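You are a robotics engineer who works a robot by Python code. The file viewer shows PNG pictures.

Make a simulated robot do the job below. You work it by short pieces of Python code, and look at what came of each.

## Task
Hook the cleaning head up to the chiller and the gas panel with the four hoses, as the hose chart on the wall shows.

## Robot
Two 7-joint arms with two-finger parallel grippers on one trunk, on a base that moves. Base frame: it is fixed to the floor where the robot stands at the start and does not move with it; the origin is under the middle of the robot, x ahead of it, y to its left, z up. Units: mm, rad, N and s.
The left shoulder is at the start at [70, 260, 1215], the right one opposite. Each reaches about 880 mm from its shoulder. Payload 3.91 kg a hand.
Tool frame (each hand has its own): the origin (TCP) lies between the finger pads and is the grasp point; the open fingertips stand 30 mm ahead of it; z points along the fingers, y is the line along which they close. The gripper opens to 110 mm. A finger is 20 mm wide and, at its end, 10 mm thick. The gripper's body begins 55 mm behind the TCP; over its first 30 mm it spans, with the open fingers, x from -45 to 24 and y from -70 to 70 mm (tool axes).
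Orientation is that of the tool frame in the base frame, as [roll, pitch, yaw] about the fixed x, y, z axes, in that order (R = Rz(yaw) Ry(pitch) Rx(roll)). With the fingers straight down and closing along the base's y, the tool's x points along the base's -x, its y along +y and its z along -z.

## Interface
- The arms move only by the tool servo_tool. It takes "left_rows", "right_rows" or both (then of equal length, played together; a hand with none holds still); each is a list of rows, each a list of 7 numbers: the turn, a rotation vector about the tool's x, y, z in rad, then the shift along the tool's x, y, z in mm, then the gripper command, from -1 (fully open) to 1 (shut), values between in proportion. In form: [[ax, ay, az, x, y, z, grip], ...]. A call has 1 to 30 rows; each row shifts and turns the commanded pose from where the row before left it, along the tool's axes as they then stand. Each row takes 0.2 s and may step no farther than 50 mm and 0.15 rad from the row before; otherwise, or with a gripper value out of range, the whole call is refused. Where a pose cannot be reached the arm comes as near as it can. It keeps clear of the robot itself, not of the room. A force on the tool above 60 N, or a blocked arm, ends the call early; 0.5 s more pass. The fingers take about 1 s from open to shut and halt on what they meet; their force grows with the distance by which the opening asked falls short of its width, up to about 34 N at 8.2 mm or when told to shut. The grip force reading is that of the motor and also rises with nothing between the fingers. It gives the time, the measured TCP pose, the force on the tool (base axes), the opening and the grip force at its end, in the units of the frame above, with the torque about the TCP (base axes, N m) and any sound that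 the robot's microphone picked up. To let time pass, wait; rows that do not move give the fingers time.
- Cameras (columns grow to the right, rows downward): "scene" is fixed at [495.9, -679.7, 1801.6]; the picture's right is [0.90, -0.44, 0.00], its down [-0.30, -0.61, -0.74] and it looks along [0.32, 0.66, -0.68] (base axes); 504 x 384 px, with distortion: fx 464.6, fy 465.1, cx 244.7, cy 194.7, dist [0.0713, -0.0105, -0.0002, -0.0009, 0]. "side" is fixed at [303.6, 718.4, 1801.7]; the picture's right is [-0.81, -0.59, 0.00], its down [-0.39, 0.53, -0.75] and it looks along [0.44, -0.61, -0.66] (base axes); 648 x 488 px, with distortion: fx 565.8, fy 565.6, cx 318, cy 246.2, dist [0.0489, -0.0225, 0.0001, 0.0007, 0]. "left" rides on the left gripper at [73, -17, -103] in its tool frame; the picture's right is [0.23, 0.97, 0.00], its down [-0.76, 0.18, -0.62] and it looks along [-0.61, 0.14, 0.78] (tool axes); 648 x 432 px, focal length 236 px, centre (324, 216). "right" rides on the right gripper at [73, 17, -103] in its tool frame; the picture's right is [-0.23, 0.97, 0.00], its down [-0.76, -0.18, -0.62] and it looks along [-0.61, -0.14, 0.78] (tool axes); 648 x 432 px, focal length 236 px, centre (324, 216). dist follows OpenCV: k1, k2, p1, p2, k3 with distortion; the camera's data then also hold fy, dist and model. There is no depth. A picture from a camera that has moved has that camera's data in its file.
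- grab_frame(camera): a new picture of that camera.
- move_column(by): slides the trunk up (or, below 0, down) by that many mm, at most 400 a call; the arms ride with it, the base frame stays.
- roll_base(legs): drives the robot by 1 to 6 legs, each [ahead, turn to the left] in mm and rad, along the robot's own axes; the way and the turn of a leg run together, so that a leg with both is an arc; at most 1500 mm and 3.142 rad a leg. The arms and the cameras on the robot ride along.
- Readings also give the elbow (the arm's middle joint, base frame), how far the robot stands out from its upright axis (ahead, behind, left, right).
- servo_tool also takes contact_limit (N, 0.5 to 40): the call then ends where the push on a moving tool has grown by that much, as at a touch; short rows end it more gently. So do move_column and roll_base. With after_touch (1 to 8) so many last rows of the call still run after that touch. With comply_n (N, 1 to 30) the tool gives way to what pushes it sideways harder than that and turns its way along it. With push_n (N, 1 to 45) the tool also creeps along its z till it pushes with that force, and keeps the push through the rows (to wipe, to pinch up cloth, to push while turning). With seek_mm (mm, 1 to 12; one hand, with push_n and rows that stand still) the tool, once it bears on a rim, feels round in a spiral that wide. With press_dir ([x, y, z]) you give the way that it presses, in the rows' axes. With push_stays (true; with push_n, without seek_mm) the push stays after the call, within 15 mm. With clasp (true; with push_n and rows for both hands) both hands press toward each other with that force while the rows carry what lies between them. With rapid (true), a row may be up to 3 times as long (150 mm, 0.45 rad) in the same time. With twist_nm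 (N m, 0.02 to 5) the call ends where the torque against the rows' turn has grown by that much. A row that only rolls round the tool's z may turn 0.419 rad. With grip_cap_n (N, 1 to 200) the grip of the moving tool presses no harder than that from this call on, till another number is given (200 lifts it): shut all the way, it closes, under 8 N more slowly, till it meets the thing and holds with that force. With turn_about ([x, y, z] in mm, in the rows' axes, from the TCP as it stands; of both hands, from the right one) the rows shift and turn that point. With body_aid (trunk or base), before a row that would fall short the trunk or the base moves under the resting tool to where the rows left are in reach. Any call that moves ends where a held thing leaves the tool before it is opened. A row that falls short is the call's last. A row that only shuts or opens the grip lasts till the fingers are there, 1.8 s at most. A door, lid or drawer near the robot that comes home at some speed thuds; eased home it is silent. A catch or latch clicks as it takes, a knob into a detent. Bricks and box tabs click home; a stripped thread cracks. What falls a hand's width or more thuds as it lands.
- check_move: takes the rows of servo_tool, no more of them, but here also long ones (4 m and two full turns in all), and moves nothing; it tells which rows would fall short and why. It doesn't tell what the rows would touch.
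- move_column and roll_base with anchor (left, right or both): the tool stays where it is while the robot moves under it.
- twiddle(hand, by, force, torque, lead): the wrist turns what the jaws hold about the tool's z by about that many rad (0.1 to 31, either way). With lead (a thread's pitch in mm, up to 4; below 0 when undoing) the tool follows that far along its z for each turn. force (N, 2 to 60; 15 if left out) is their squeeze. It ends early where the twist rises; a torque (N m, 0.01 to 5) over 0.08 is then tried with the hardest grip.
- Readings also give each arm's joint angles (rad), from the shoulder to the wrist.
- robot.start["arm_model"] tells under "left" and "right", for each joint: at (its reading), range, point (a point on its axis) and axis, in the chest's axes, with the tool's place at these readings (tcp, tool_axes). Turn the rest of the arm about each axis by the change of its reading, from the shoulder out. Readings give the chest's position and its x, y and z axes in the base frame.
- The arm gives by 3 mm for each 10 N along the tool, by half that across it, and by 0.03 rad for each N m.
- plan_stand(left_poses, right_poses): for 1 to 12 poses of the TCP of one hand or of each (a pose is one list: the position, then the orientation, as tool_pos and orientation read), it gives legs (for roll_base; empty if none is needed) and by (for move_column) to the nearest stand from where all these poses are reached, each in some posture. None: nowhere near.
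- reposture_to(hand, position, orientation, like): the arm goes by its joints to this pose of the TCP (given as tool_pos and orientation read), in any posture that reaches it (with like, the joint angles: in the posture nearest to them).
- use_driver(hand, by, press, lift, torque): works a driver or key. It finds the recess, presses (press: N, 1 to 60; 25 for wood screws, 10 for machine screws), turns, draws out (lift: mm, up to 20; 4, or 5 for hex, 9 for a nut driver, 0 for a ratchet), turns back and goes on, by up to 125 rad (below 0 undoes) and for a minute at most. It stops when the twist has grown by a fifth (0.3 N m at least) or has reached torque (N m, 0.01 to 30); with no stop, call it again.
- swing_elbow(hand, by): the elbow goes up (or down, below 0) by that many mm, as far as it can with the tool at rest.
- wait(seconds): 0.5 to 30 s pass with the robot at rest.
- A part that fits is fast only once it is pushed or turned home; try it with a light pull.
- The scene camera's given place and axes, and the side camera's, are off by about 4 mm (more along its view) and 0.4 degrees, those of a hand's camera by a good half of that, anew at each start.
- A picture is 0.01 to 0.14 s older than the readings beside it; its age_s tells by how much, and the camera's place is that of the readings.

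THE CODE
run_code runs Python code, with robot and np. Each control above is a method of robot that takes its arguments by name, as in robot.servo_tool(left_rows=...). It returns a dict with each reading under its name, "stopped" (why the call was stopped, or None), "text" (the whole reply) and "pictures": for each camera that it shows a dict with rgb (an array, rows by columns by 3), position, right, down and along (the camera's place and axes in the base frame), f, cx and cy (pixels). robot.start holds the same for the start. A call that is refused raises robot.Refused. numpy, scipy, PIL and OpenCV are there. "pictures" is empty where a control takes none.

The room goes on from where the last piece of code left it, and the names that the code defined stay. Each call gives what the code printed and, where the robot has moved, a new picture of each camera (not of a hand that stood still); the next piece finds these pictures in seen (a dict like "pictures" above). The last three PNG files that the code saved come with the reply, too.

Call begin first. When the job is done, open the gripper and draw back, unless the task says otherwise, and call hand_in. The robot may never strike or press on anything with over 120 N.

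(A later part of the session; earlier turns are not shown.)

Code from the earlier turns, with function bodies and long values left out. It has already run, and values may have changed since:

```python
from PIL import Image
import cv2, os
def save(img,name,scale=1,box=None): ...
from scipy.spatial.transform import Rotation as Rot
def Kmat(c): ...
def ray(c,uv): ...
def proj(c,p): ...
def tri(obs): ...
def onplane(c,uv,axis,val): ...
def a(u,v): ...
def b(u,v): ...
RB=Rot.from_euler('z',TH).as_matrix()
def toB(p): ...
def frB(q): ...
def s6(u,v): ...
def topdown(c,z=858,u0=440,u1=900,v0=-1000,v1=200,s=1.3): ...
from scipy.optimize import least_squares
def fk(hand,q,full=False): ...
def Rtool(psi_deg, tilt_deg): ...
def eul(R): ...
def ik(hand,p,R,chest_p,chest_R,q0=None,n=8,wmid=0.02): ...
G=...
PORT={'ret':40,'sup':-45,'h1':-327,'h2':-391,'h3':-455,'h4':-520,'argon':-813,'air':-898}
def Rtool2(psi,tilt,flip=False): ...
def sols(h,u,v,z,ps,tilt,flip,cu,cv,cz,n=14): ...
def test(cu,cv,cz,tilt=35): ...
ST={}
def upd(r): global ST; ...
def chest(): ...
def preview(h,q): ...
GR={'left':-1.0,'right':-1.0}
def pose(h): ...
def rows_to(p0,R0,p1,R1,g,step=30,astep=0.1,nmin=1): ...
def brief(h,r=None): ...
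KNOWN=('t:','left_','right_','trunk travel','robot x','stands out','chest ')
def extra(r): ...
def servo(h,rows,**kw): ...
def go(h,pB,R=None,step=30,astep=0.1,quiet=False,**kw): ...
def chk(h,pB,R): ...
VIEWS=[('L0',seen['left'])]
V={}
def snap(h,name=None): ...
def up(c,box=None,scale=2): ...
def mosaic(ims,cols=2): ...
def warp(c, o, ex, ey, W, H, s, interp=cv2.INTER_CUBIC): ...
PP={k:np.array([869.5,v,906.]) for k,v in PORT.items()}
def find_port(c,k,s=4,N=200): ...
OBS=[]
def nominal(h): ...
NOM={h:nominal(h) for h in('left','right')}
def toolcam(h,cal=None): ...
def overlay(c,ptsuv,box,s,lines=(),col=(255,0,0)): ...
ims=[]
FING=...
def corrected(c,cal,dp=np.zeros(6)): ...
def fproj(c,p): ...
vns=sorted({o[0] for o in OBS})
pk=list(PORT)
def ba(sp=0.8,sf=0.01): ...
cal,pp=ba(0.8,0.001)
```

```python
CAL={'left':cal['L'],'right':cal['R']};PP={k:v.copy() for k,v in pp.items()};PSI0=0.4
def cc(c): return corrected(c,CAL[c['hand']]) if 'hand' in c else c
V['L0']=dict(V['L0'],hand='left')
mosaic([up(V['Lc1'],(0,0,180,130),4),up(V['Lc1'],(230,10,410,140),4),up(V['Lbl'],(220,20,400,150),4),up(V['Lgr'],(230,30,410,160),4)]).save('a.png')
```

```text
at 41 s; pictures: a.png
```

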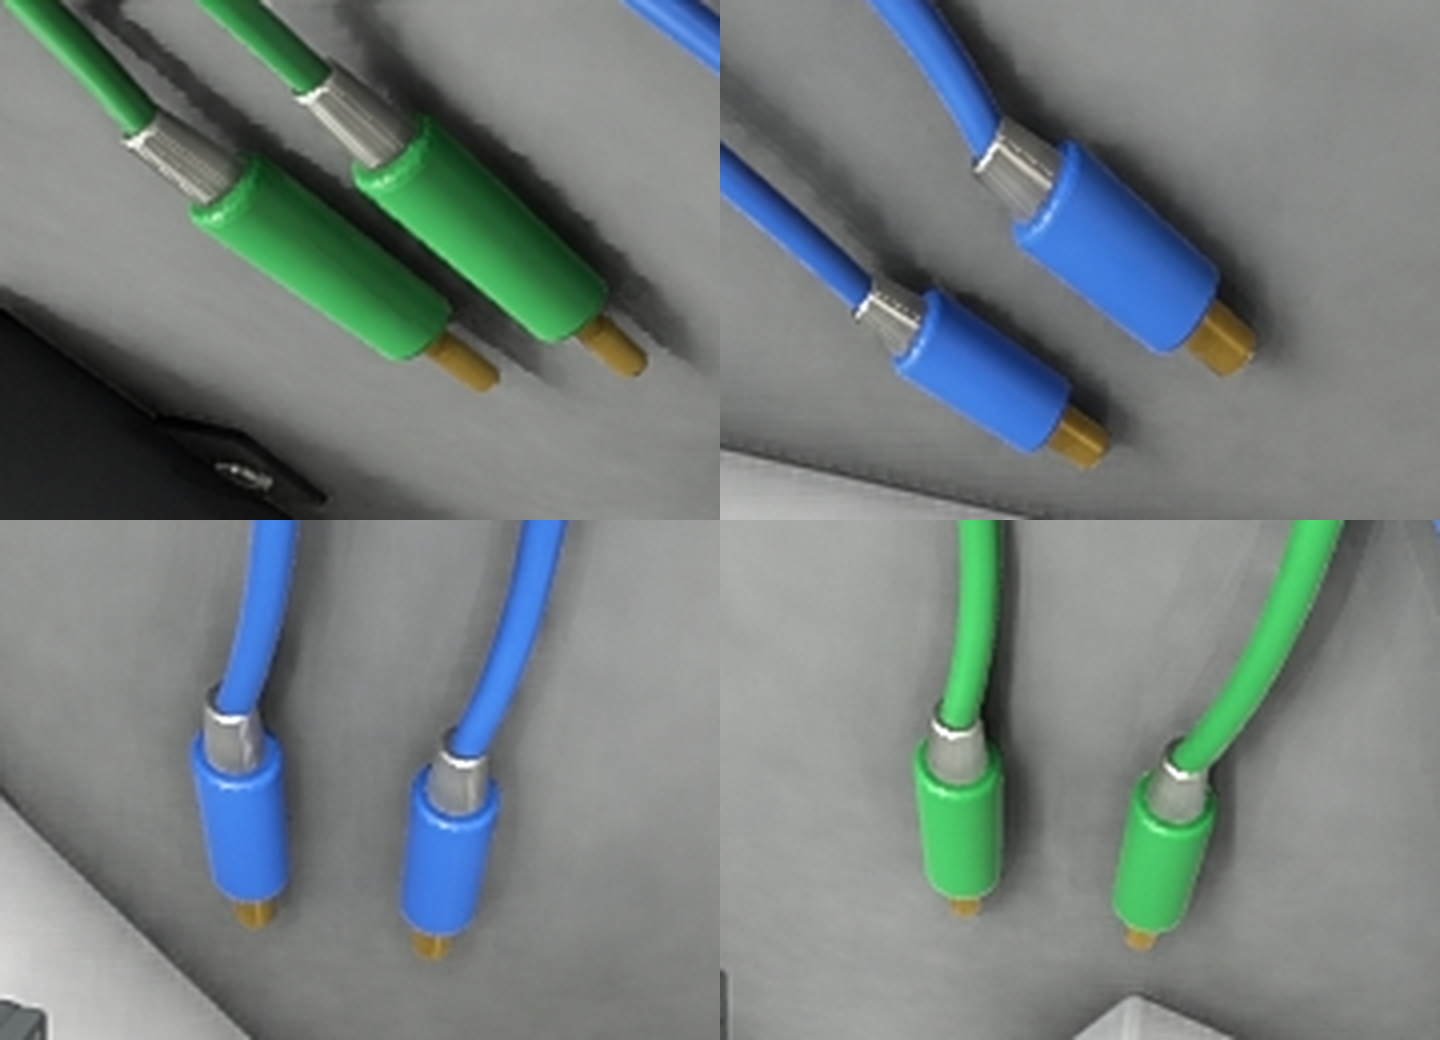

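```python
from scipy.spatial import ConvexHull
def chroma(rgb,col):
    f=rgb.astype(np.float32);R,G_,B=f[...,0],f[...,1],f[...,2];s=f.max(2)+12
    if col=='blue': return (B-R)/s/0.62
    if col=='green': return (G_-np.maximum(R,B))/s/0.5
    if col=='red': return (R-np.maximum(G_,B))/s/0.68
    if col=='yellow': return (np.minimum(R,G_)-B)/s/0.6
    if col=='brass': return (R-B)/s/0.62*(G_>B)*(R>G_-3)
ANG=np.linspace(0,2*np.pi,28,endpoint=False)
def cyl(c,a,s0,s1,r0,r1=None):
    r1=r0 if r1 is None else r1
    e1=np.cross(a,[0.1,0.2,1.]);e1/=np.linalg.norm(e1);e2=np.cross(a,e1)
    ring=np.cos(ANG)[:,None]*e1+np.sin(ANG)[:,None]*e2
    return np.vstack([c+a*s0+ring*r0,c+a*s1+ring*r1])
def pj(c,P_):
    q=(P_-c['position'])@np.array([c['right'],c['down'],c['along']]).T
    x=q[:,0]/q[:,2];y=q[:,1]/q[:,2]
    if 'dist' in c:
        d=c['dist'];r2=x*x+y*y;k=1+d[0]*r2+d[1]*r2**2
        x,y=x*k+2*d[2]*x*y+d[3]*(r2+2*x*x),y*k+d[2]*(r2+2*y*y)+2*d[3]*x*y
    return np.stack([x*c['f']+c['cx'],y*c.get('fy',c['f'])+c['cy']],1)
def sdist(uv,px):
    E=ConvexHull(uv).equations;return (px@E[:,:2].T+E[:,2]).max(1)
def hullpts(uv):
    v=ConvexHull(uv).vertices;return uv[np.r_[v,v[0]]]
sig=lambda d,w:1/(1+np.exp(np.clip(d/w,-30,30)))
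def axisB(yaw,pit): return np.array([np.cos(yaw)*np.cos(pit),np.sin(yaw)*np.cos(pit),np.sin(pit)])
DIM=dict(r=9.,L=32.,rn=4.2,Ln=14.)
def parts(c,p,a,D):
    return (pj(c,cyl(p,a,-D['L']/2,D['L']/2,D['r'])),pj(c,cyl(p,a,D['L']/2,D['L']/2+D['Ln'],D['rn'])),pj(c,cyl(p,a,-D['L']/2-12,-D['L']/2,5.0,6.3)))
def fit_plug(cams,col,x0,free_dim=False,zprior=None,pitprior=0.03,D0_=None):
    # x: u,v,z,yaw,pitch (bench)
    D0_=dict(D0_ or DIM);x=np.r_[x0,D0_['r'],D0_['L'],D0_['rn'],D0_['Ln']].astype(float)
    def un(x): return frB(x[:3]),frB(axisB(x[3],x[4])),dict(r=x[5],L=x[6],rn=x[7],Ln=x[8])
    for w,mar in((2.0,9),(1.0,5),(0.5,3)):
        data=[]
        for c in cams:
            p,a_,D=un(x);bd,ns,fe=parts(c,p,a_,D)
            al=np.vstack([bd,ns]);lo=np.maximum(np.floor(al.min(0)-mar),0).astype(int);hi=np.minimum(np.ceil(al.max(0)+mar),[c['rgb'].shape[1]-1,c['rgb'].shape[0]-1]).astype(int)
            gx,gy=np.meshgrid(np.arange(lo[0],hi[0]+1),np.arange(lo[1],hi[1]+1));px=np.stack([gx.ravel(),gy.ravel()],1)
            hose=pj(c,cyl(p,a_,-D['L']/2-30,-D['L']/2-10,7,5))
            keep=(np.minimum(sdist(bd,px),sdist(ns,px))<mar)&(sdist(hose,px)>1)
            px=px[keep]
            mb=np.clip((chroma(c['rgb'],col)-0.15)/0.7,0,1);mn=np.clip((chroma(c['rgb'],'brass')-0.15)/0.7,0,1)
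            if w>0.6: mb=cv2.GaussianBlur(mb,(0,0),w*1.3);mn=cv2.GaussianBlur(mn.astype(np.float32),(0,0),w*1.3)
            data.append((c,px.astype(float),mb[px[:,1],px[:,0]],mn[px[:,1],px[:,0]]))
        def res(x):
            p,a_,D=un(x);r=[]
            for c,px,mb,mn in data:
                bd,ns,fe=parts(c,p,a_,D);B_=sig(sdist(bd,px),w);N_=sig(sdist(ns,px),w);F_=sig(sdist(fe,px),w)
                behind=(c['position']-p)@a_<-D['L']/2
                if col=='yellow': r.append(np.maximum(B_*(1-F_*behind),N_)-np.maximum(mb,mn))
                else: r+= [B_*(1-F_*behind)-mb,N_*(1-B_)-mn]
            r.append([x[4]/pitprior]);r.append((x[5:]-[D0_['r'],D0_['L'],D0_['rn'],D0_['Ln']])*(0.1 if free_dim else 100))
            if zprior: r.append([(x[2]-zprior)*30])
            return np.concatenate(r)
        s=least_squares(res,x,x_scale=[1,1,1,.03,.03,1,1,1,1],max_nfev=25);x=s.x
    return x
def show_fit(c,x,s=5,half=45):
    p=frB(x[:3]);a_=frB(axisB(x[3],x[4]));D=dict(r=x[5],L=x[6],rn=x[7],Ln=x[8]);m=pj(c,p[None])[0].round().astype(int)
    return overlay(c,[],(m[0]-half,m[1]-half,m[0]+half,m[1]+half),s,[hullpts(q) for q in parts(c,p,a_,D)],(255,0,255))
ims=[];PL={}
for k,col,vs in(('blueA','blue',['Lc1','Lbl','Lgr']),('blueB','blue',['Lc1','Lbl','Lgr']),('greenA','green',['Lc1','Lgr','Lh1','Lh2']),('greenB','green',['Lc1','Lgr','Lh1','Lh2'])):
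    cams=[cc(V[n]) for n in vs];g=G[k]
    x=fit_plug(cams,col,[g[0],g[1],869,np.radians(g[2]),0],True);PL[k]=x
    print(k,x[:3],np.degrees(x[3:5]),x[5:])
    ims+=[show_fit(c,x,4) for c in cams]
mosaic(ims,4).save('a.png')
```

```text
blueA [782.095 -11.839 869.561] [61.036  0.096] [ 7.834 30.641  3.935 12.641]
blueB [815.276 -30.728 869.231] [61.676  1.198] [ 7.828 30.721  3.763 12.383]
greenA [ 816.64  -150.601  866.836] [23.443  0.442] [ 7.795 30.802  2.834 13.066]
greenB [ 833.563 -186.951  866.92 ] [23.533  0.02 ] [ 7.79  30.801  2.81  13.006]
at 41 s; pictures: a.png
```

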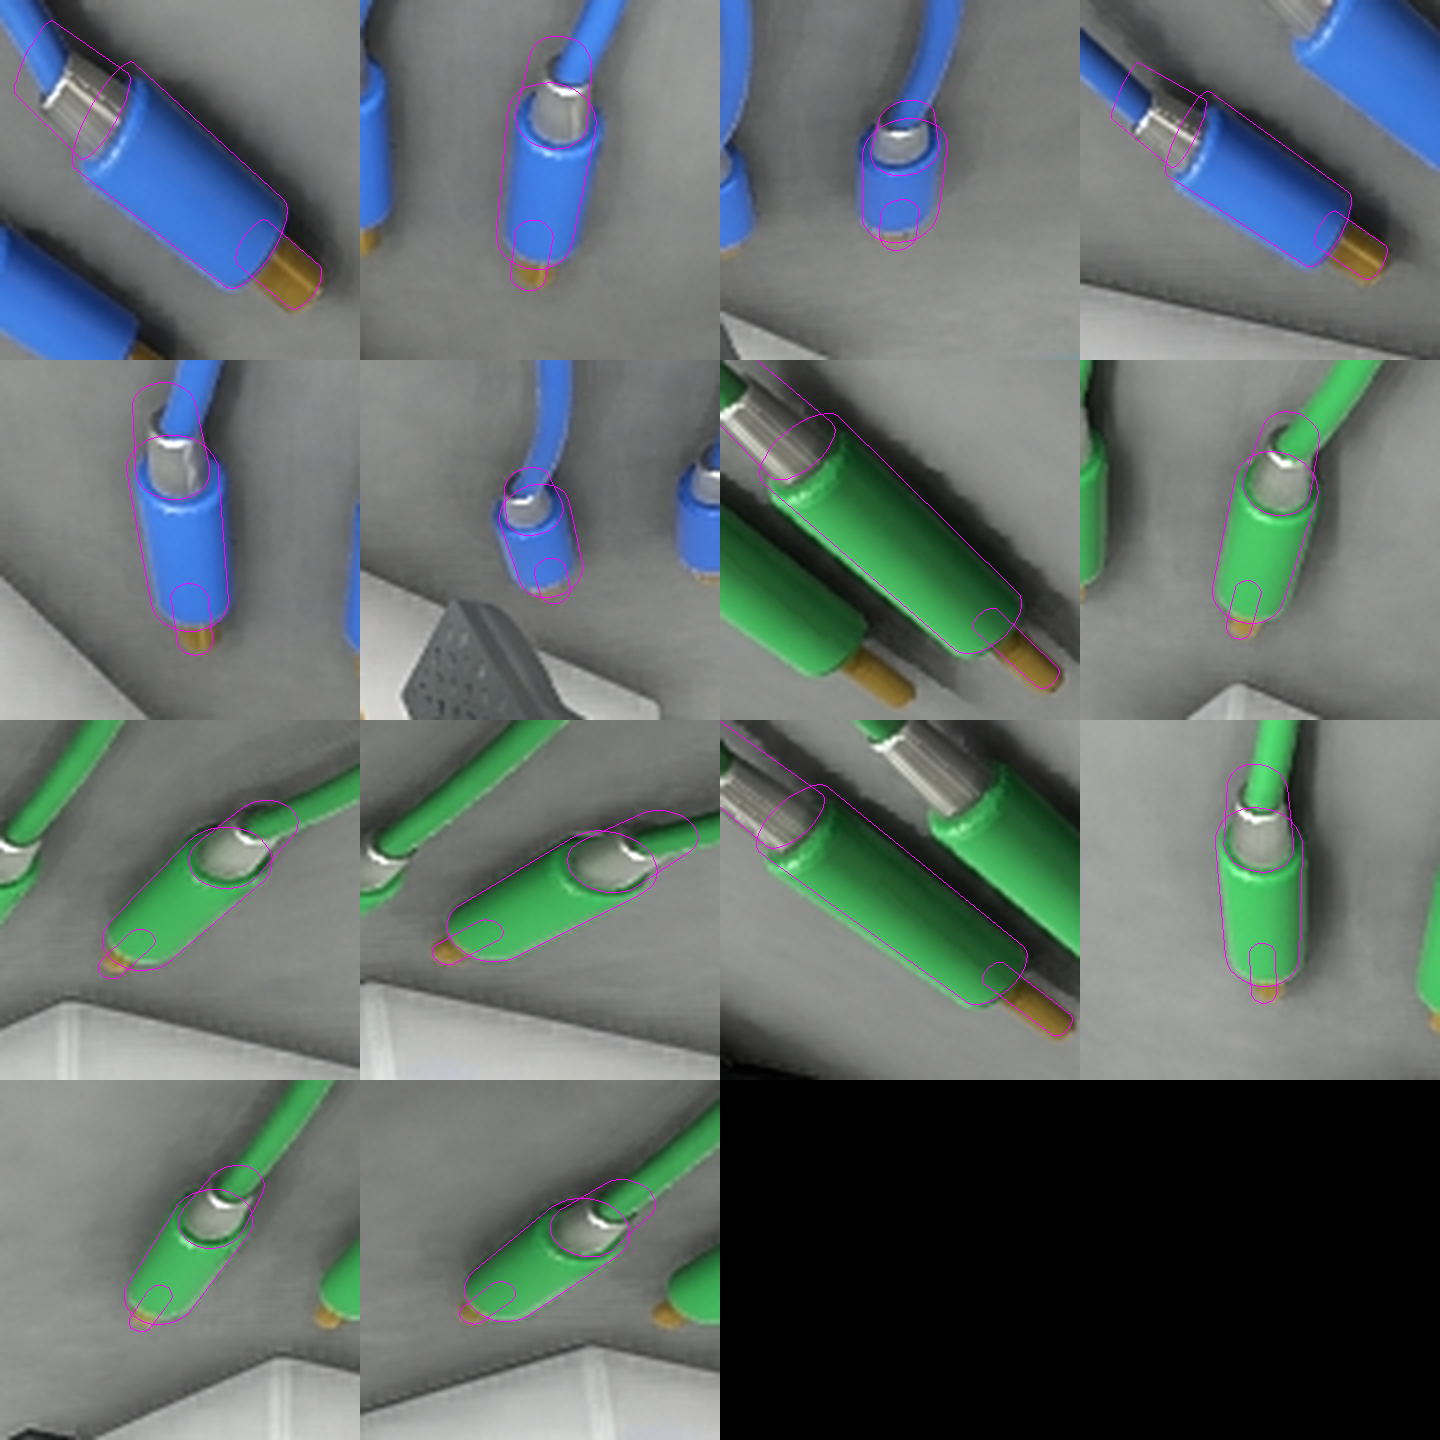

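```python
EST={h:pose(h) for h in('left','right')}
def apply_rows(p,R,rows):
    for r in rows:
        p=p+R@np.array(r[3:6]);R=R@Rot.from_rotvec(r[:3]).as_matrix()
    return p,R
def servo(h,rows,gain=0.25,**kw):
    for i in range(0,len(rows),30):
        r=upd(robot.servo_tool(**{h+'_rows':rows[i:i+30]},**kw));extra(r)
        p,R=apply_rows(*EST[h],rows[i:i+30]);pm,Rm=pose(h)
        g=gain
        if r['stopped'] or np.linalg.norm(pm-p)>6 or 'push_n' in kw or 'comply_n' in kw: g=1
        EST[h]=(p+g*(pm-p),R@Rot.from_rotvec(g*Rot.from_matrix(R.T@Rm).as_rotvec()).as_matrix())
        if r['stopped']: break
    return r
KNOWN=KNOWN+('left joints allow','right joints allow')
def go(h,pB,R=None,step=30,astep=0.1,quiet=False,still=0,**kw):
    p0,R0=EST[h]
    if R is None: R=R0
    r=servo(h,rows_to(p0,R0,frB(pB),R,GR[h],step,astep)+[[0,0,0,0,0,0,GR[h]]]*still,**kw)
    if not quiet: brief(h)
    return r
def rel(h,dB,**kw): return go(h,toB(EST[h][0])+np.array(dB,float),**kw)
def grip(h,w,n=1,**kw):
    GR[h]=float(np.clip(1-2*w/110,-1,1));r=servo(h,[[0,0,0,0,0,0,GR[h]]]*n,gain=0,**kw);brief(h);return r
TILT=33
go('right',[770,-760,990],Rtool(0,45))
grip('left',30)
go('left',[750,50,930],Rtool(20,TILT))
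go('left',[750,50,898],still=3)
r=rel('left',[0,0,-14],step=0.5,contact_limit=3);print(r['text'])
```

```text
right t=43.4 B=[ 768.  -758.2  988.7] psi=0.3 tilt=45.0 roll=0.5 F=[0.9 0.3 0.7] w=109.8 gf=0.1 q=[ 0.37  0.24  0.26  1.67 -0.89 -1.16  0.71] el=[ 364. -749. 1019.] stop=None
left t=44.6 B=[761.  -39.5 963.1] psi=55.5 tilt=36.2 roll=0.1 F=[-0.1 -0.3 -0.5] w=30.0 gf=0.1 q=[ 0.64  0.39 -0.75  1.44  0.52 -1.69  0.97] el=[ 424.   -6. 1077.] stop=None
left t=46.5 B=[750.4  48.  930.6] psi=19.7 tilt=33.3 roll=0.0 F=[-0.6  0.6  0.1] w=30.0 gf=0.0 q=[ 0.38  0.17  0.24  1.5  -0.12 -1.33  0.18] el=[ 361.  -65. 1017.] stop=None
left t=47.6 B=[750.8  49.7 897. ] psi=19.8 tilt=33.3 roll=0.1 F=[0.3 0.5 0. ] w=30.0 gf=0.1 q=[ 0.37  0.18  0.21  1.41 -0.09 -1.23  0.19] el=[ 353.  -59. 1010.] stop=None
  >> stopped in row 18 (left hand): the force on the tool changed by as much as was asked; the commanded pose now lies on the row's line, as far along as the tool got
left t=51.8 B=[749.4  48.5 890.5] psi=19.8 tilt=33.3 roll=0.1 F=[-0.3  0.5  0.2] w=29.9 gf=0.1 q=[ 0.36  0.18  0.21  1.4  -0.09 -1.21  0.19] el=[ 353.  -62. 1012.] stop=stopped in row 18 (left hand): the force on the tool changed by as much as was asked; the commanded pose now lies on the row's line, as far along as the tool got
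t: 51.8
left_tool_pos: [664.9, 349.1, 890.5]
left_orientation: [3.14, 0.581, -2.378]
left_force: [-0.5, 0.3, 0.2]
left_torque: [0.01, -0.02, -0.02]
left_width: 29.9
left_grip_force: 0.1
left_joint angles: [0.361, 0.175, 0.209, 1.398, -0.091, -1.211, 0.192]
left_elbow: [348.1, 87.1, 1011.5]
right_tool_pos: [1009.7, -380.1, 989.0]
right_orientation: [3.132, 0.785, -2.726]
right_force: [0.0, 0.5, -0.4]
right_torque: [0.01, -0.02, 0.0]
right_width: 109.8
right_grip_force: 0.0
right_joint angles: [0.368, 0.237, 0.257, 1.669, -0.887, -1.162, 0.712]
right_elbow: [637.2, -536.6, 1019.1]
left joints allow a turn about the tool's z of: [5.585, -5.585]
trunk travel left (down, up): [-860.0, 80.0]
robot x, y, heading: [280.2, -310.6, 0.438]
stands out: [662.0, 284.0, 485.0, 477.0]
chest position: [278.4, -310.2, 1349.6]
chest axes: [[0.9067, 0.4218, 0.0], [-0.4218, 0.9067, 0.0], [0.0, 0.0, 1.0]]
stopped in row 18 (left hand): the force on the tool changed by as much as was asked; the commanded pose now lies on the row's line, as far along as the tool got
at 52 s; pictures: scene, right, left, side
```

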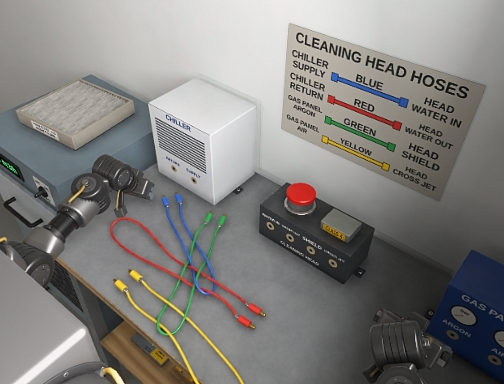

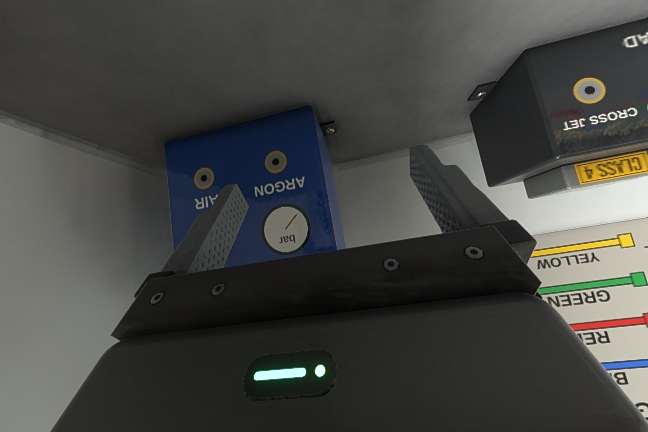

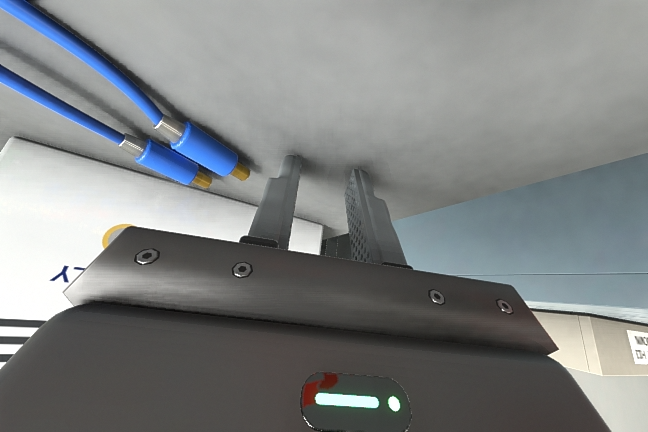

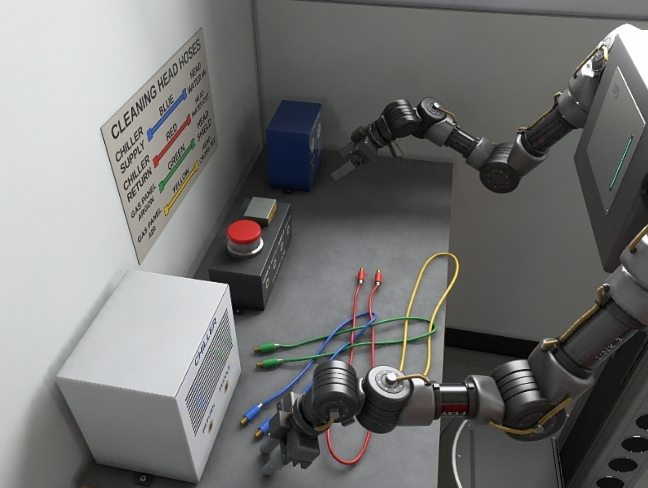

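```python
ZG=891.5;ZP=867.8;SB=12.5
DIMS={'blue':dict(r=7.9,L=29.5,rn=3.9,Ln=13.),'red':dict(r=7.9,L=29.5,rn=3.9,Ln=13.),'green':dict(r=7.9,L=29.5,rn=2.9,Ln=13.5),'yellow':dict(r=7.9,L=29.5,rn=2.9,Ln=13.5)}
def parts(c,p,a,D):
    return (pj(c,cyl(p,a,-D['L']/2,D['L']/2,D['r'])),pj(c,cyl(p,a,D['L']/2,D['L']/2+D['Ln'],D['rn'])),pj(c,cyl(p,a,-D['L']/2-8,-D['L']/2,4.3,5.5)))
def colof(k): return {'b':'blue','g':'green','r':'red','y':'yellow'}[k[0]]
def gpose(x,z,psi=None):
    f=axisB(x[3] if psi is None else np.radians(psi),0);p=np.array(x[:3])-f*SB;p[2]=z
    return p,Rtool(np.degrees(x[3]) if psi is None else psi,TILT)
def refit(h,k,cams=None,z=ZP):
    c=cc(snap(h));x0=PL[k][:5].copy();x0[2]=z
    x=fit_plug([c]+(cams or []),colof(k),x0,zprior=z,pitprior=0.01,D0_=DIMS[colof(k)]);PL[k]=x
    print(k,x[:3],np.degrees(x[3:5]));return c,x
rel('left',[0,0,45],quiet=True)
go('left',*gpose(PL['blueA'],925),still=2)
c,x=refit('left','blueA');show_fit(c,x,6,70).save('a.png')
```

```text
left t=54.8 B=[776.7 -20.6 926.6] psi=61.0 tilt=33.1 roll=0.1 F=[-0.8 -0.1  0. ] w=30.2 gf=0.1 q=[ 0.65  0.29 -0.63  1.2   0.6  -1.57  0.87] el=[ 434.  -40. 1072.] stop=None
blueA [781.911 -11.012 867.8  ] [60.732  0.536]
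at 55 s; pictures: scene, left, side, a.png
```

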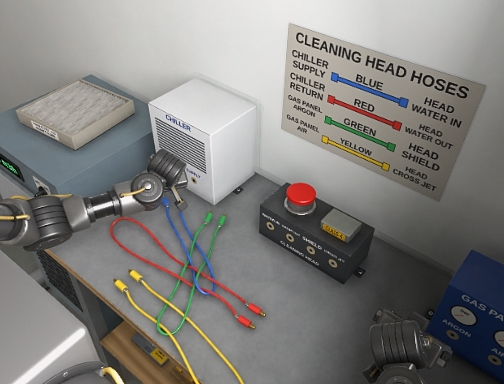

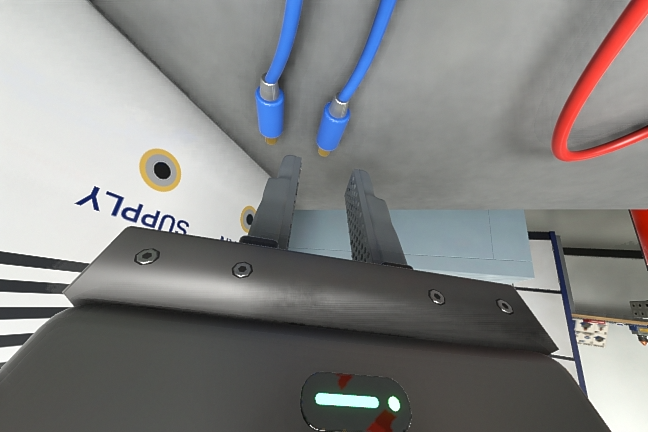

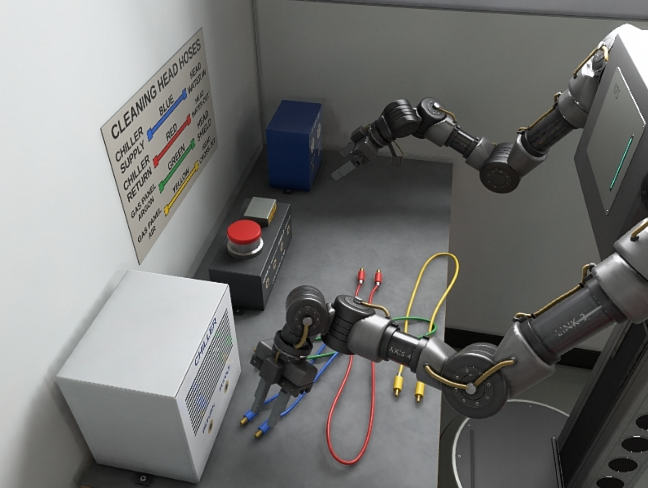

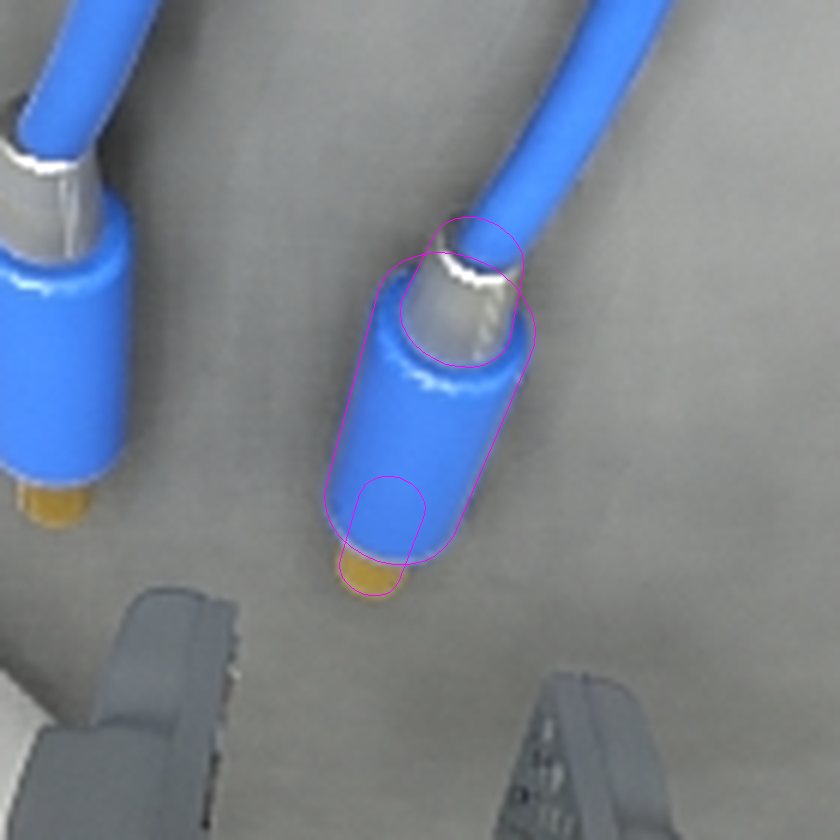

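```python
go('left',*gpose(PL['blueA'],900),step=12,quiet=True)
go('left',*gpose(PL['blueA'],ZG),step=2,still=2,contact_limit=6)
c1=snap('left')
grip('left',0,2)
c2=snap('left')
mosaic([up(c,(250,100,400,240),5) for c in(c1,c2)]).save('a.png')
```

```text
left t=57.4 B=[776.7 -21.  891.7] psi=60.9 tilt=33.1 roll=0.1 F=[-0.4  0.1 -0.2] w=30.2 gf=0.0 q=[ 0.62  0.25 -0.59  1.1   0.57 -1.46  0.88] el=[ 430.  -58. 1063.] stop=None
left t=58.4 B=[776.4 -21.4 891.1] psi=60.9 tilt=33.1 roll=0.0 F=[-0.4 -0.7 -0.3] w=14.4 gf=33.9 q=[ 0.62  0.25 -0.59  1.1   0.57 -1.46  0.88] el=[ 429.  -56. 1065.] stop=None
at 58 s; pictures: scene, left, side, a.png
```

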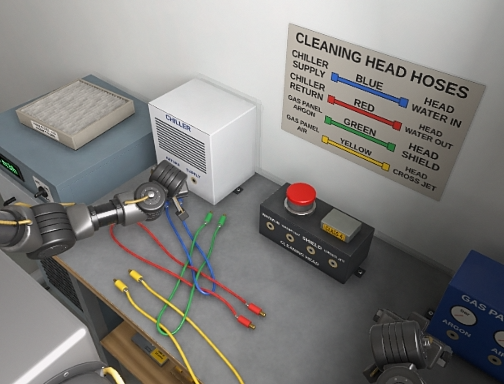

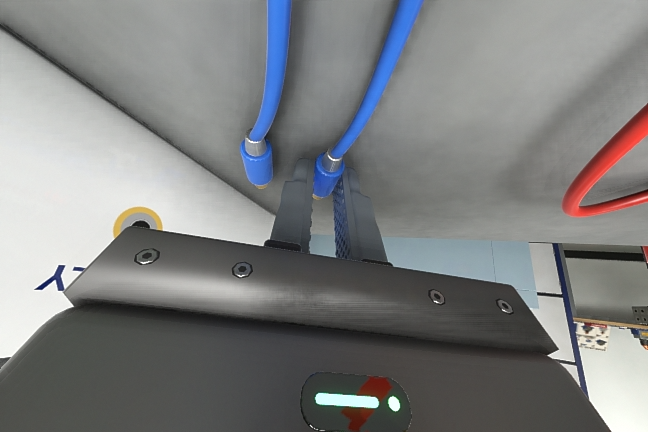

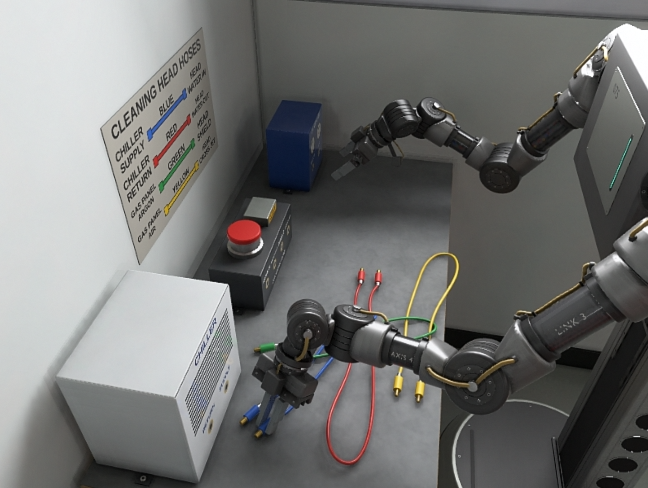

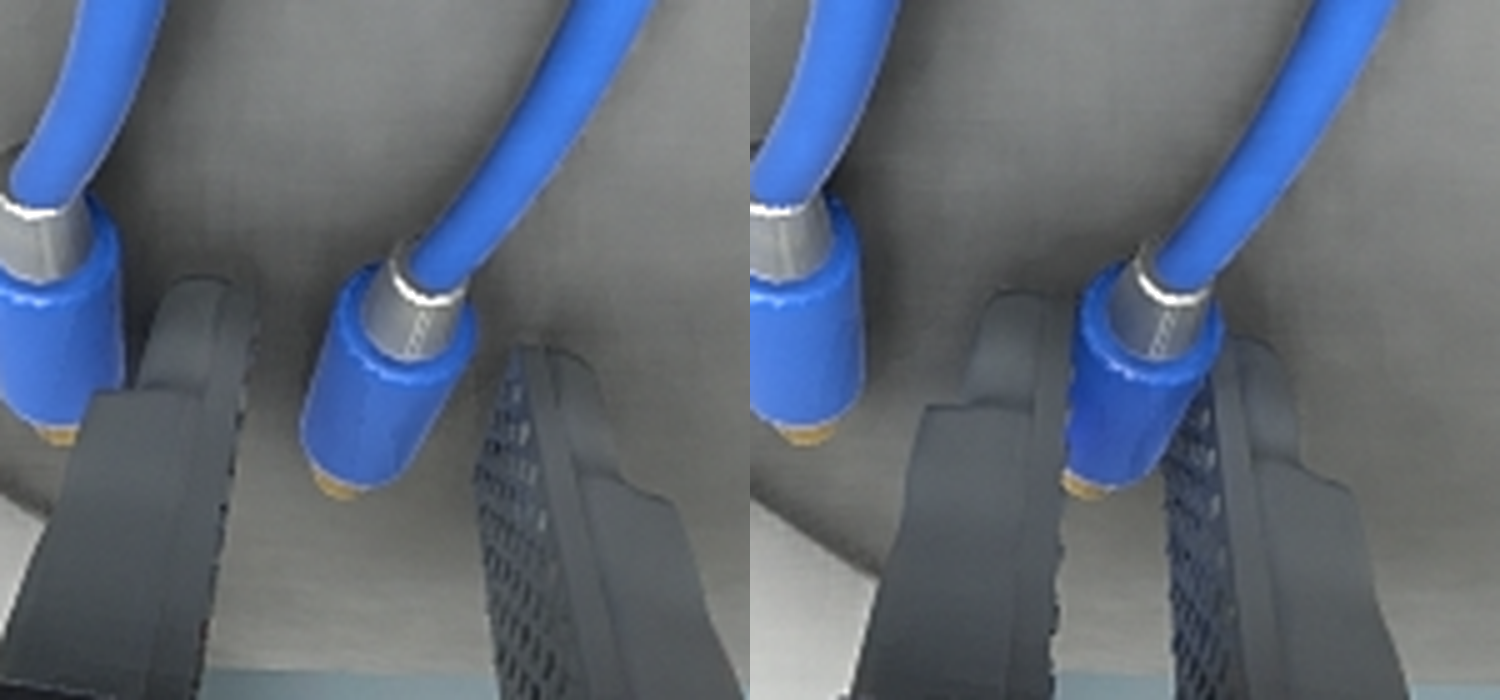

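```python
def handcam(h,c):
    # camera from the filtered pose estimate and the calibrated mount
    p,R=EST[h];t=toolcam(h,CAL[h]);d=dict(c)
    d.update(position=p+R@t['position'],right=R@t['right'],down=R@t['down'],along=R@t['along'],f=t['f']);return d
INH={}
def inhand(h,col,c=None,pitprior=0.03,first=False):
    c=handcam(h,c or snap(h));p,R=EST[h];Rb=RB.T@R
    ps=np.arctan2(-Rb[0,1],Rb[1,1]);pb=toB(p)
    x0=np.r_[pb+axisB(ps,0)*SB+[0,0,ZP-ZG],ps,0]
    x=fit_plug([c],col,x0,zprior=x0[2],pitprior=pitprior,D0_=DIMS[col])
    f=axisB(ps,0);d=x[:3]-pb
    print('in hand: fwd %.1f lat %.1f up %.1f dyaw %.1f pitch %.1f'%(d@f,d@[-f[1],f[0],0],d[2],np.degrees(x[3]-ps),np.degrees(x[4])))
    return c,x
def aim(h,col,port,img=True):
    c,x=inhand(h,col);D=DIMS[col]
    tip=x[:3]+axisB(x[3],x[4])*(D['L']/2+D['Ln'])
    print('tip',tip,'port',PP[port])
    s=5;im=warp(c,PP[port],[0,-1,0],[0,0,-1],300,300,s)
    for rr in (4.3,12.5): cv2.circle(im,(150,150),int(rr*s),(255,0,0),1)
    if img: mosaic([show_fit(c,x,7,50),Image.fromarray(im).resize((700,700))]).save('a.png')
    return c,x,tip
c,x=inhand('left','blue')
rel('left',[0,0,30],step=10,quiet=True)
go('left',[785,-40,937],Rtool(PSI0,TILT),step=15,astep=0.07)
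go('left',[812,PP['sup'][1],937],step=10,still=2)
c,x,tip=aim('left','blue','sup')
```

```text
in hand: fwd 10.4 lat 0.7 up -23.7 dyaw 2.5 pitch 0.4
left t=63.4 B=[786.1 -39.5 936.2] psi=0.6 tilt=32.9 roll=-0.1 F=[-0.5 -0.1 -1.3] w=14.4 gf=34.0 q=[ 0.46  0.04  0.29  1.44 -0.32 -1.33  0.03] el=[ 389. -108. 1027.] stop=None
left t=64.5 B=[811.4 -46.  937. ] psi=0.6 tilt=33.1 roll=-0.2 F=[-0.4 -1.2 -1. ] w=14.4 gf=34.2 q=[ 0.53  0.06  0.22  1.32 -0.28 -1.28  0.04] el=[ 411. -102. 1039.] stop=None
in hand: fwd 10.4 lat 0.2 up -23.7 dyaw 1.4 pitch -0.7
tip [850.02  -44.283 912.935] port [869.278 -45.281 913.285]
at 65 s; pictures: scene, left, side, a.png
```

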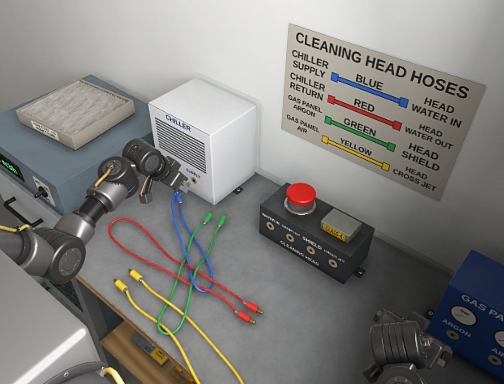

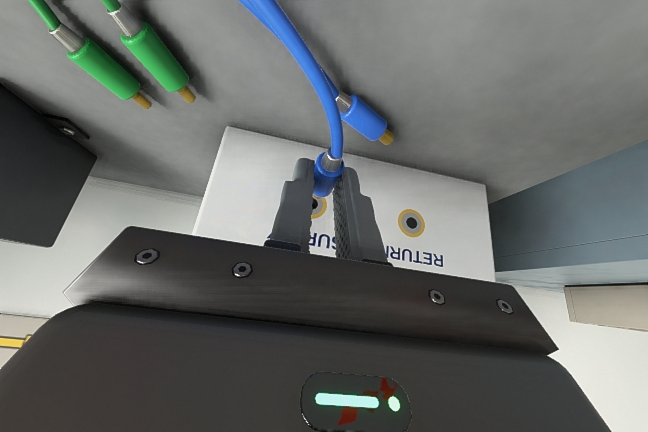

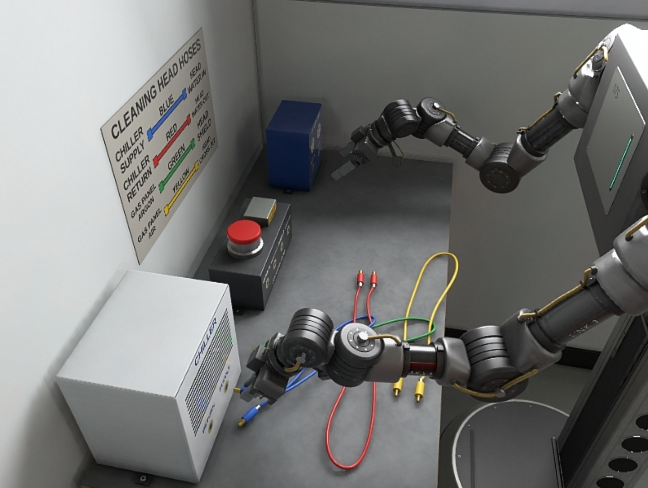

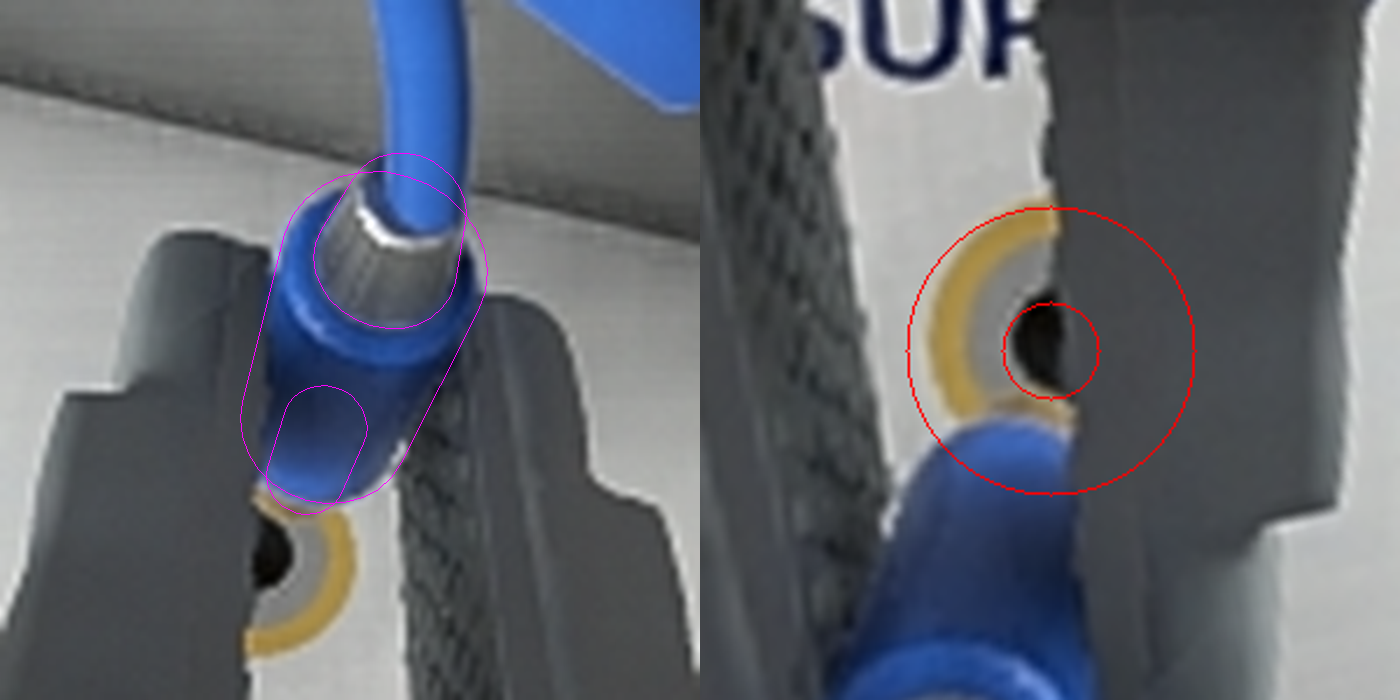

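```python
def ring_fit(c,port,s=5,N=240,rng=6):
    im=warp(c,PP[port],[0,-1,0],[0,0,-1],N,N,s);f=im.astype(np.float32)
    y=(np.minimum(f[...,0],f[...,1]*1.15)-f[...,2])/(f.max(2)+10)*(f[...,0]>f[...,1])*(f[...,1]>0.6*f[...,0])
    y=np.clip((y-0.12)/0.2,0,1).astype(np.float32)
    n=int(16*s);xx,yy=np.meshgrid(np.arange(-n,n+1)/s,np.arange(-n,n+1)/s);rr=np.hypot(xx,yy)
    t=(np.exp(-((rr-11.0)/1.7)**2)*1.5-0.5*(rr>6)*(rr<16)).astype(np.float32)
    t[(yy>5)&(np.abs(xx)<9)]=0
    m=cv2.matchTemplate(y,t,cv2.TM_CCORR);k=int(rng*s);cx=m.shape[0]//2
    mm=m[cx-k:cx+k,cx-k:cx+k];j,i=np.unravel_index(mm.argmax(),mm.shape);j+=cx-k;i+=cx-k
    dx=(i+n-(N-1)/2)/s;dy=(j+n-(N-1)/2)/s
    im=im.copy()
    for r_ in(4.3,9.5,12.5): cv2.circle(im,(int(i+n),int(j+n)),int(r_*s),(255,0,0),1)
    return PP[port]+np.array([0,-dx,-dy]),Image.fromarray(im)
def align(h,col,port,gap,up_=None):
    c,x=inhand(h,col);D=DIMS[col];pb=toB(EST[h][0])
    pt,im=ring_fit(c,port)
    tip=x[:3]+axisB(x[3],x[4])*(D['L']/2+D['Ln']);tip[1]=pb[1]+np.tan(np.radians(PSI0))*(tip[0]-pb[0])
    d=pt-tip;d[1]-=np.tan(np.radians(PSI0))*gap
    print('port seen',pt,'tip',tip,'d',d)
    return d-[gap,0,0],mosaic([show_fit(c,x,7,50),im.resize((700,700))])
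d,im=align('left','blue','sup',8)
rel('left',d,step=4,still=3)
d,im2=align('left','blue','sup',8);mosaic([im,im2],1).save('a.png')
```

```text
in hand: fwd 10.5 lat 0.2 up -23.7 dyaw 1.4 pitch -0.7
port seen [869.278 -47.581 913.985] tip [850.053 -45.199 912.958] d [19.225 -2.438  1.027]
left t=66.3 B=[823.6 -46.7 937.2] psi=0.6 tilt=33.1 roll=-0.2 F=[-1.9 -1.5 -0.7] w=14.4 gf=34.1 q=[ 0.56  0.07  0.2   1.27 -0.26 -1.26  0.04] el=[ 421.  -99. 1048.] stop=None
in hand: fwd 10.7 lat 0.1 up -23.7 dyaw 0.8 pitch -0.2
port seen [869.278 -47.181 913.585] tip [861.665 -47.341 914.014] d [ 7.613  0.104 -0.429]
at 66 s; pictures: scene, left, side, a.png
```

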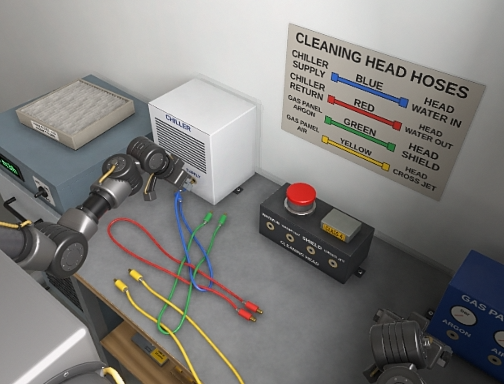

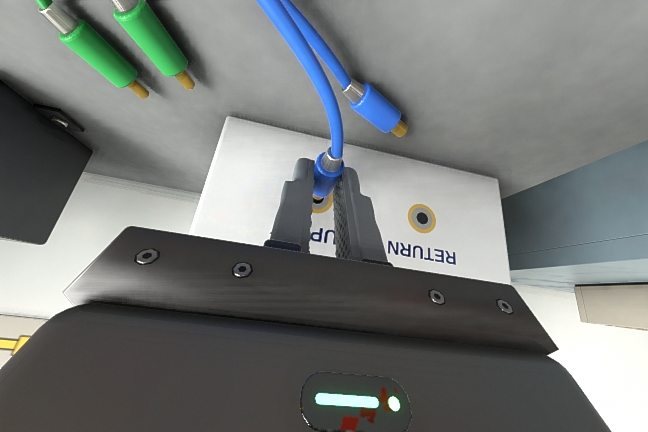

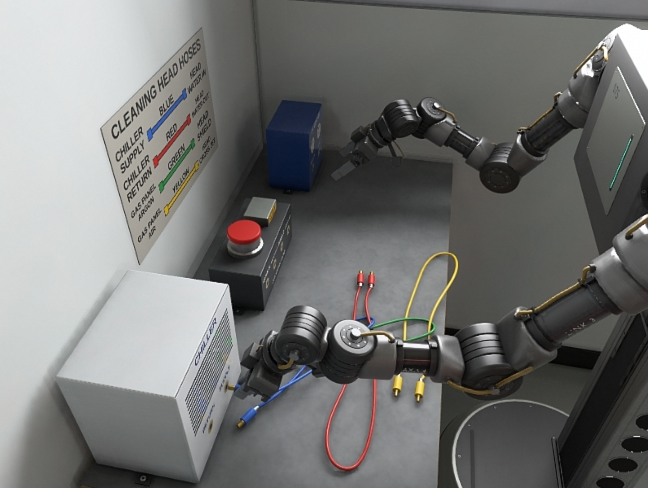

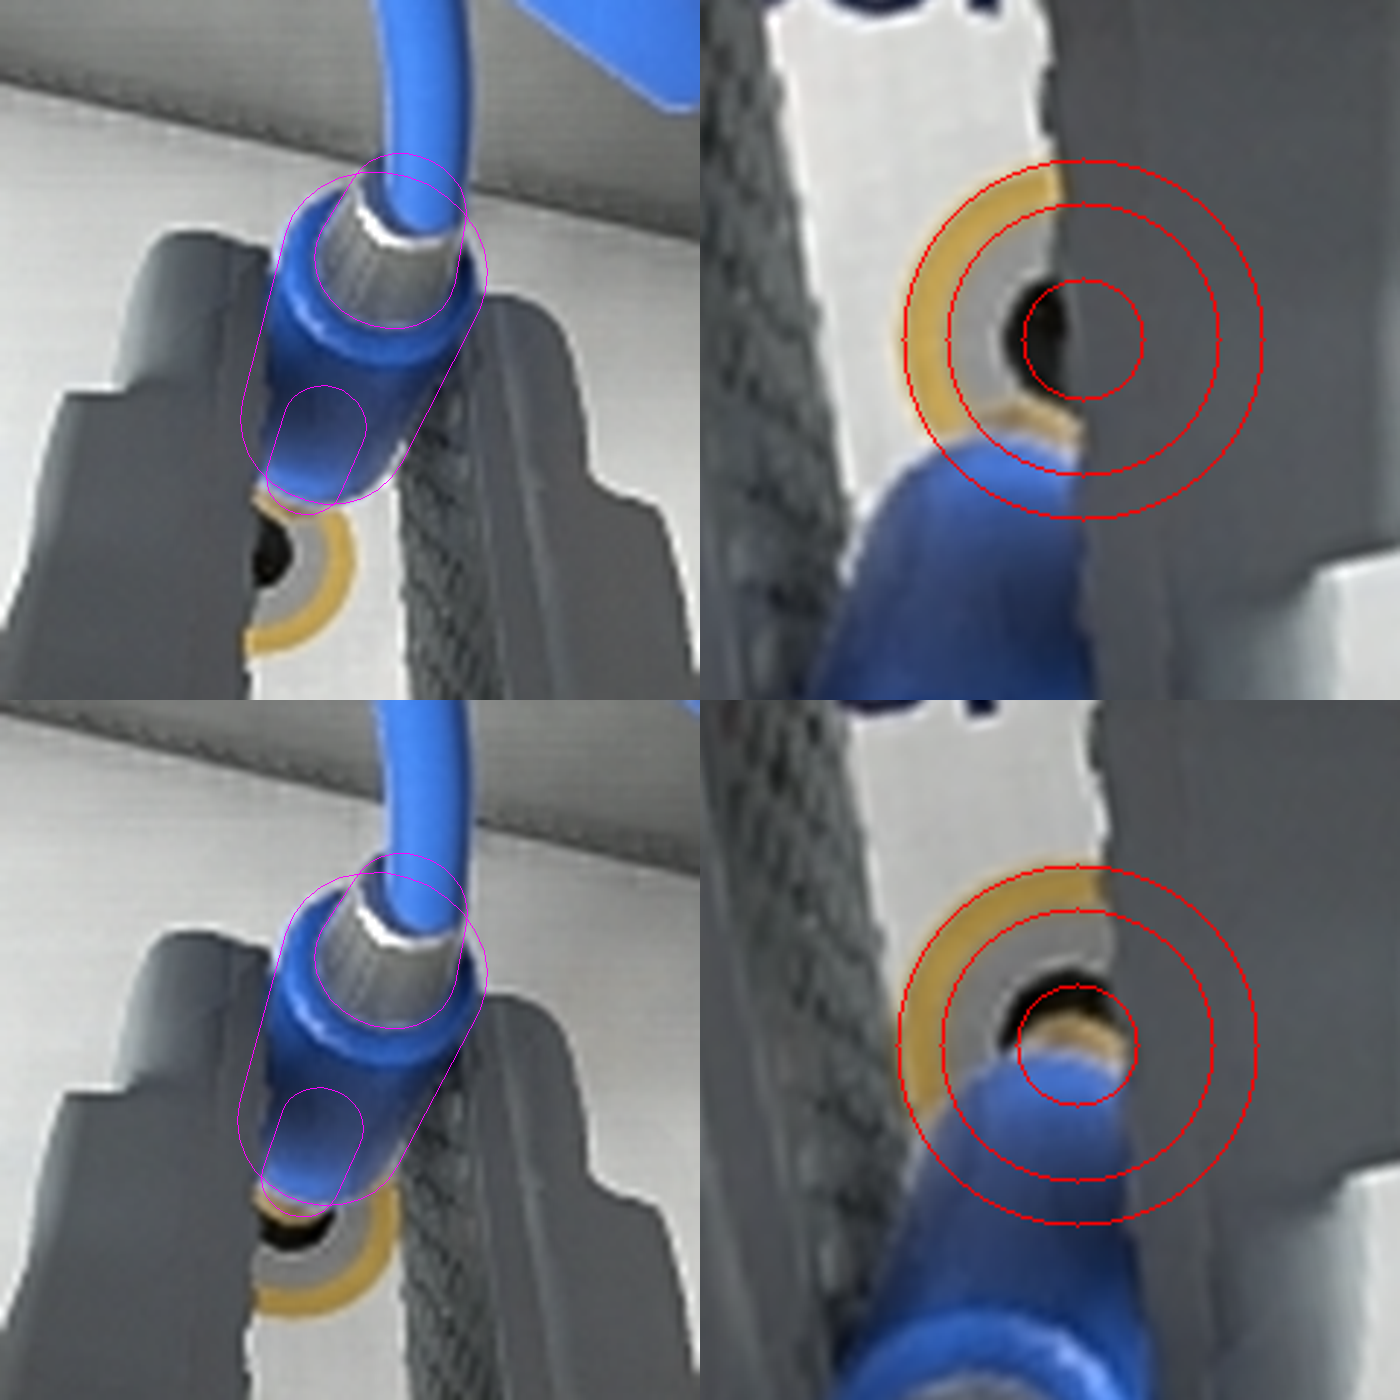

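```python
FW=axisB(np.radians(PSI0),0)
def force(h,n=3):
    r=servo(h,[[0,0,0,0,0,0,GR[h]]]*n,gain=0);return toB(ST[h+'_force'])
def push_log(h,steps,F0,fmax=12,flat=8):
    tot=0
    for s in steps:
        p0,R0=EST[h];rows=rows_to(p0,R0,p0+frB(FW*s),R0,GR[h],1.0)+[[0,0,0,0,0,0,GR[h]]]*3
        r=servo(h,rows,gain=0);tot+=s
        F=toB(ST[h+'_force'])-F0
        print(f"{tot:5.1f} cmd {np.round(toB(EST[h][0]),1)} meas {np.round(toB(pose(h)[0]),1)} F {np.round(F,1)} T {np.round(toB(ST[h+'_torque']),2)} w {ST[h+'_width']}")
        if r['stopped'] or abs(F[0])>fmax or np.hypot(F[1],F[2])>flat: break
    return F
rel('left',[2,0.6,-0.2],step=2,still=2,quiet=True)
F0=force('left',5);print(F0)
push_log('left',[2,2,1.5,1.5,1.5,1.5,1.5,1.5,1.5,1.5,1.5],F0,10)
c=snap('left');up(c,(250,110,400,250),6).save('a.png')
```

```text
[-0.823 -0.619 -1.1  ]
  2.0 cmd [827.2 -47.  937.8] meas [827.4 -45.5 936.9] F [-0.2  0.4  0.1] T [-0.01  0.04  0.01] w 14.4
  4.0 cmd [829.2 -47.  937.8] meas [828.  -45.3 936.8] F [-2.1 -0.1  0.6] T [-0.03  0.    0.02] w 14.4
  5.5 cmd [830.7 -47.  937.8] meas [829.9 -47.7 939. ] F [-1.6 -1.5  2.2] T [-0.01 -0.01  0.07] w 14.4
  7.0 cmd [832.2 -47.  937.8] meas [830.3 -47.7 939. ] F [-1.4  0.3  2.6] T [-0.02  0.02  0.06] w 14.4
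  8.5 cmd [833.7 -47.  937.8] meas [831.2 -47.3 938.8] F [-3.4 -1.2  0.3] T [-0.02  0.04  0.07] w 14.4
 10.0 cmd [835.2 -47.  937.8] meas [831.5 -47.3 938.9] F [-5.4 -2.4  1.7] T [-0.05  0.13  0.03] w 14.4
 11.5 cmd [836.7 -47.  937.8] meas [834.4 -47.1 937.8] F [-3.9 -0.4  1.9] T [-0.01  0.02  0.04] w 14.4
 13.0 cmd [838.2 -46.9 937.8] meas [834.9 -46.9 938.4] F [-6.8 -0.6  3.2] T [-0.04  0.09  0.08] w 14.4
 14.5 cmd [839.7 -46.9 937.8] meas [835.3 -47.  938.4] F [-8.5 -0.2  3. ] T [-0.01  0.11  0.11] w 14.4
 16.0 cmd [841.2 -46.9 937.8] meas [837.2 -47.9 940.1] F [-11.7  -0.2   1.8] T [-0.01  0.19  0.09] w 14.4
at 79 s; pictures: scene, left, side, a.png
```

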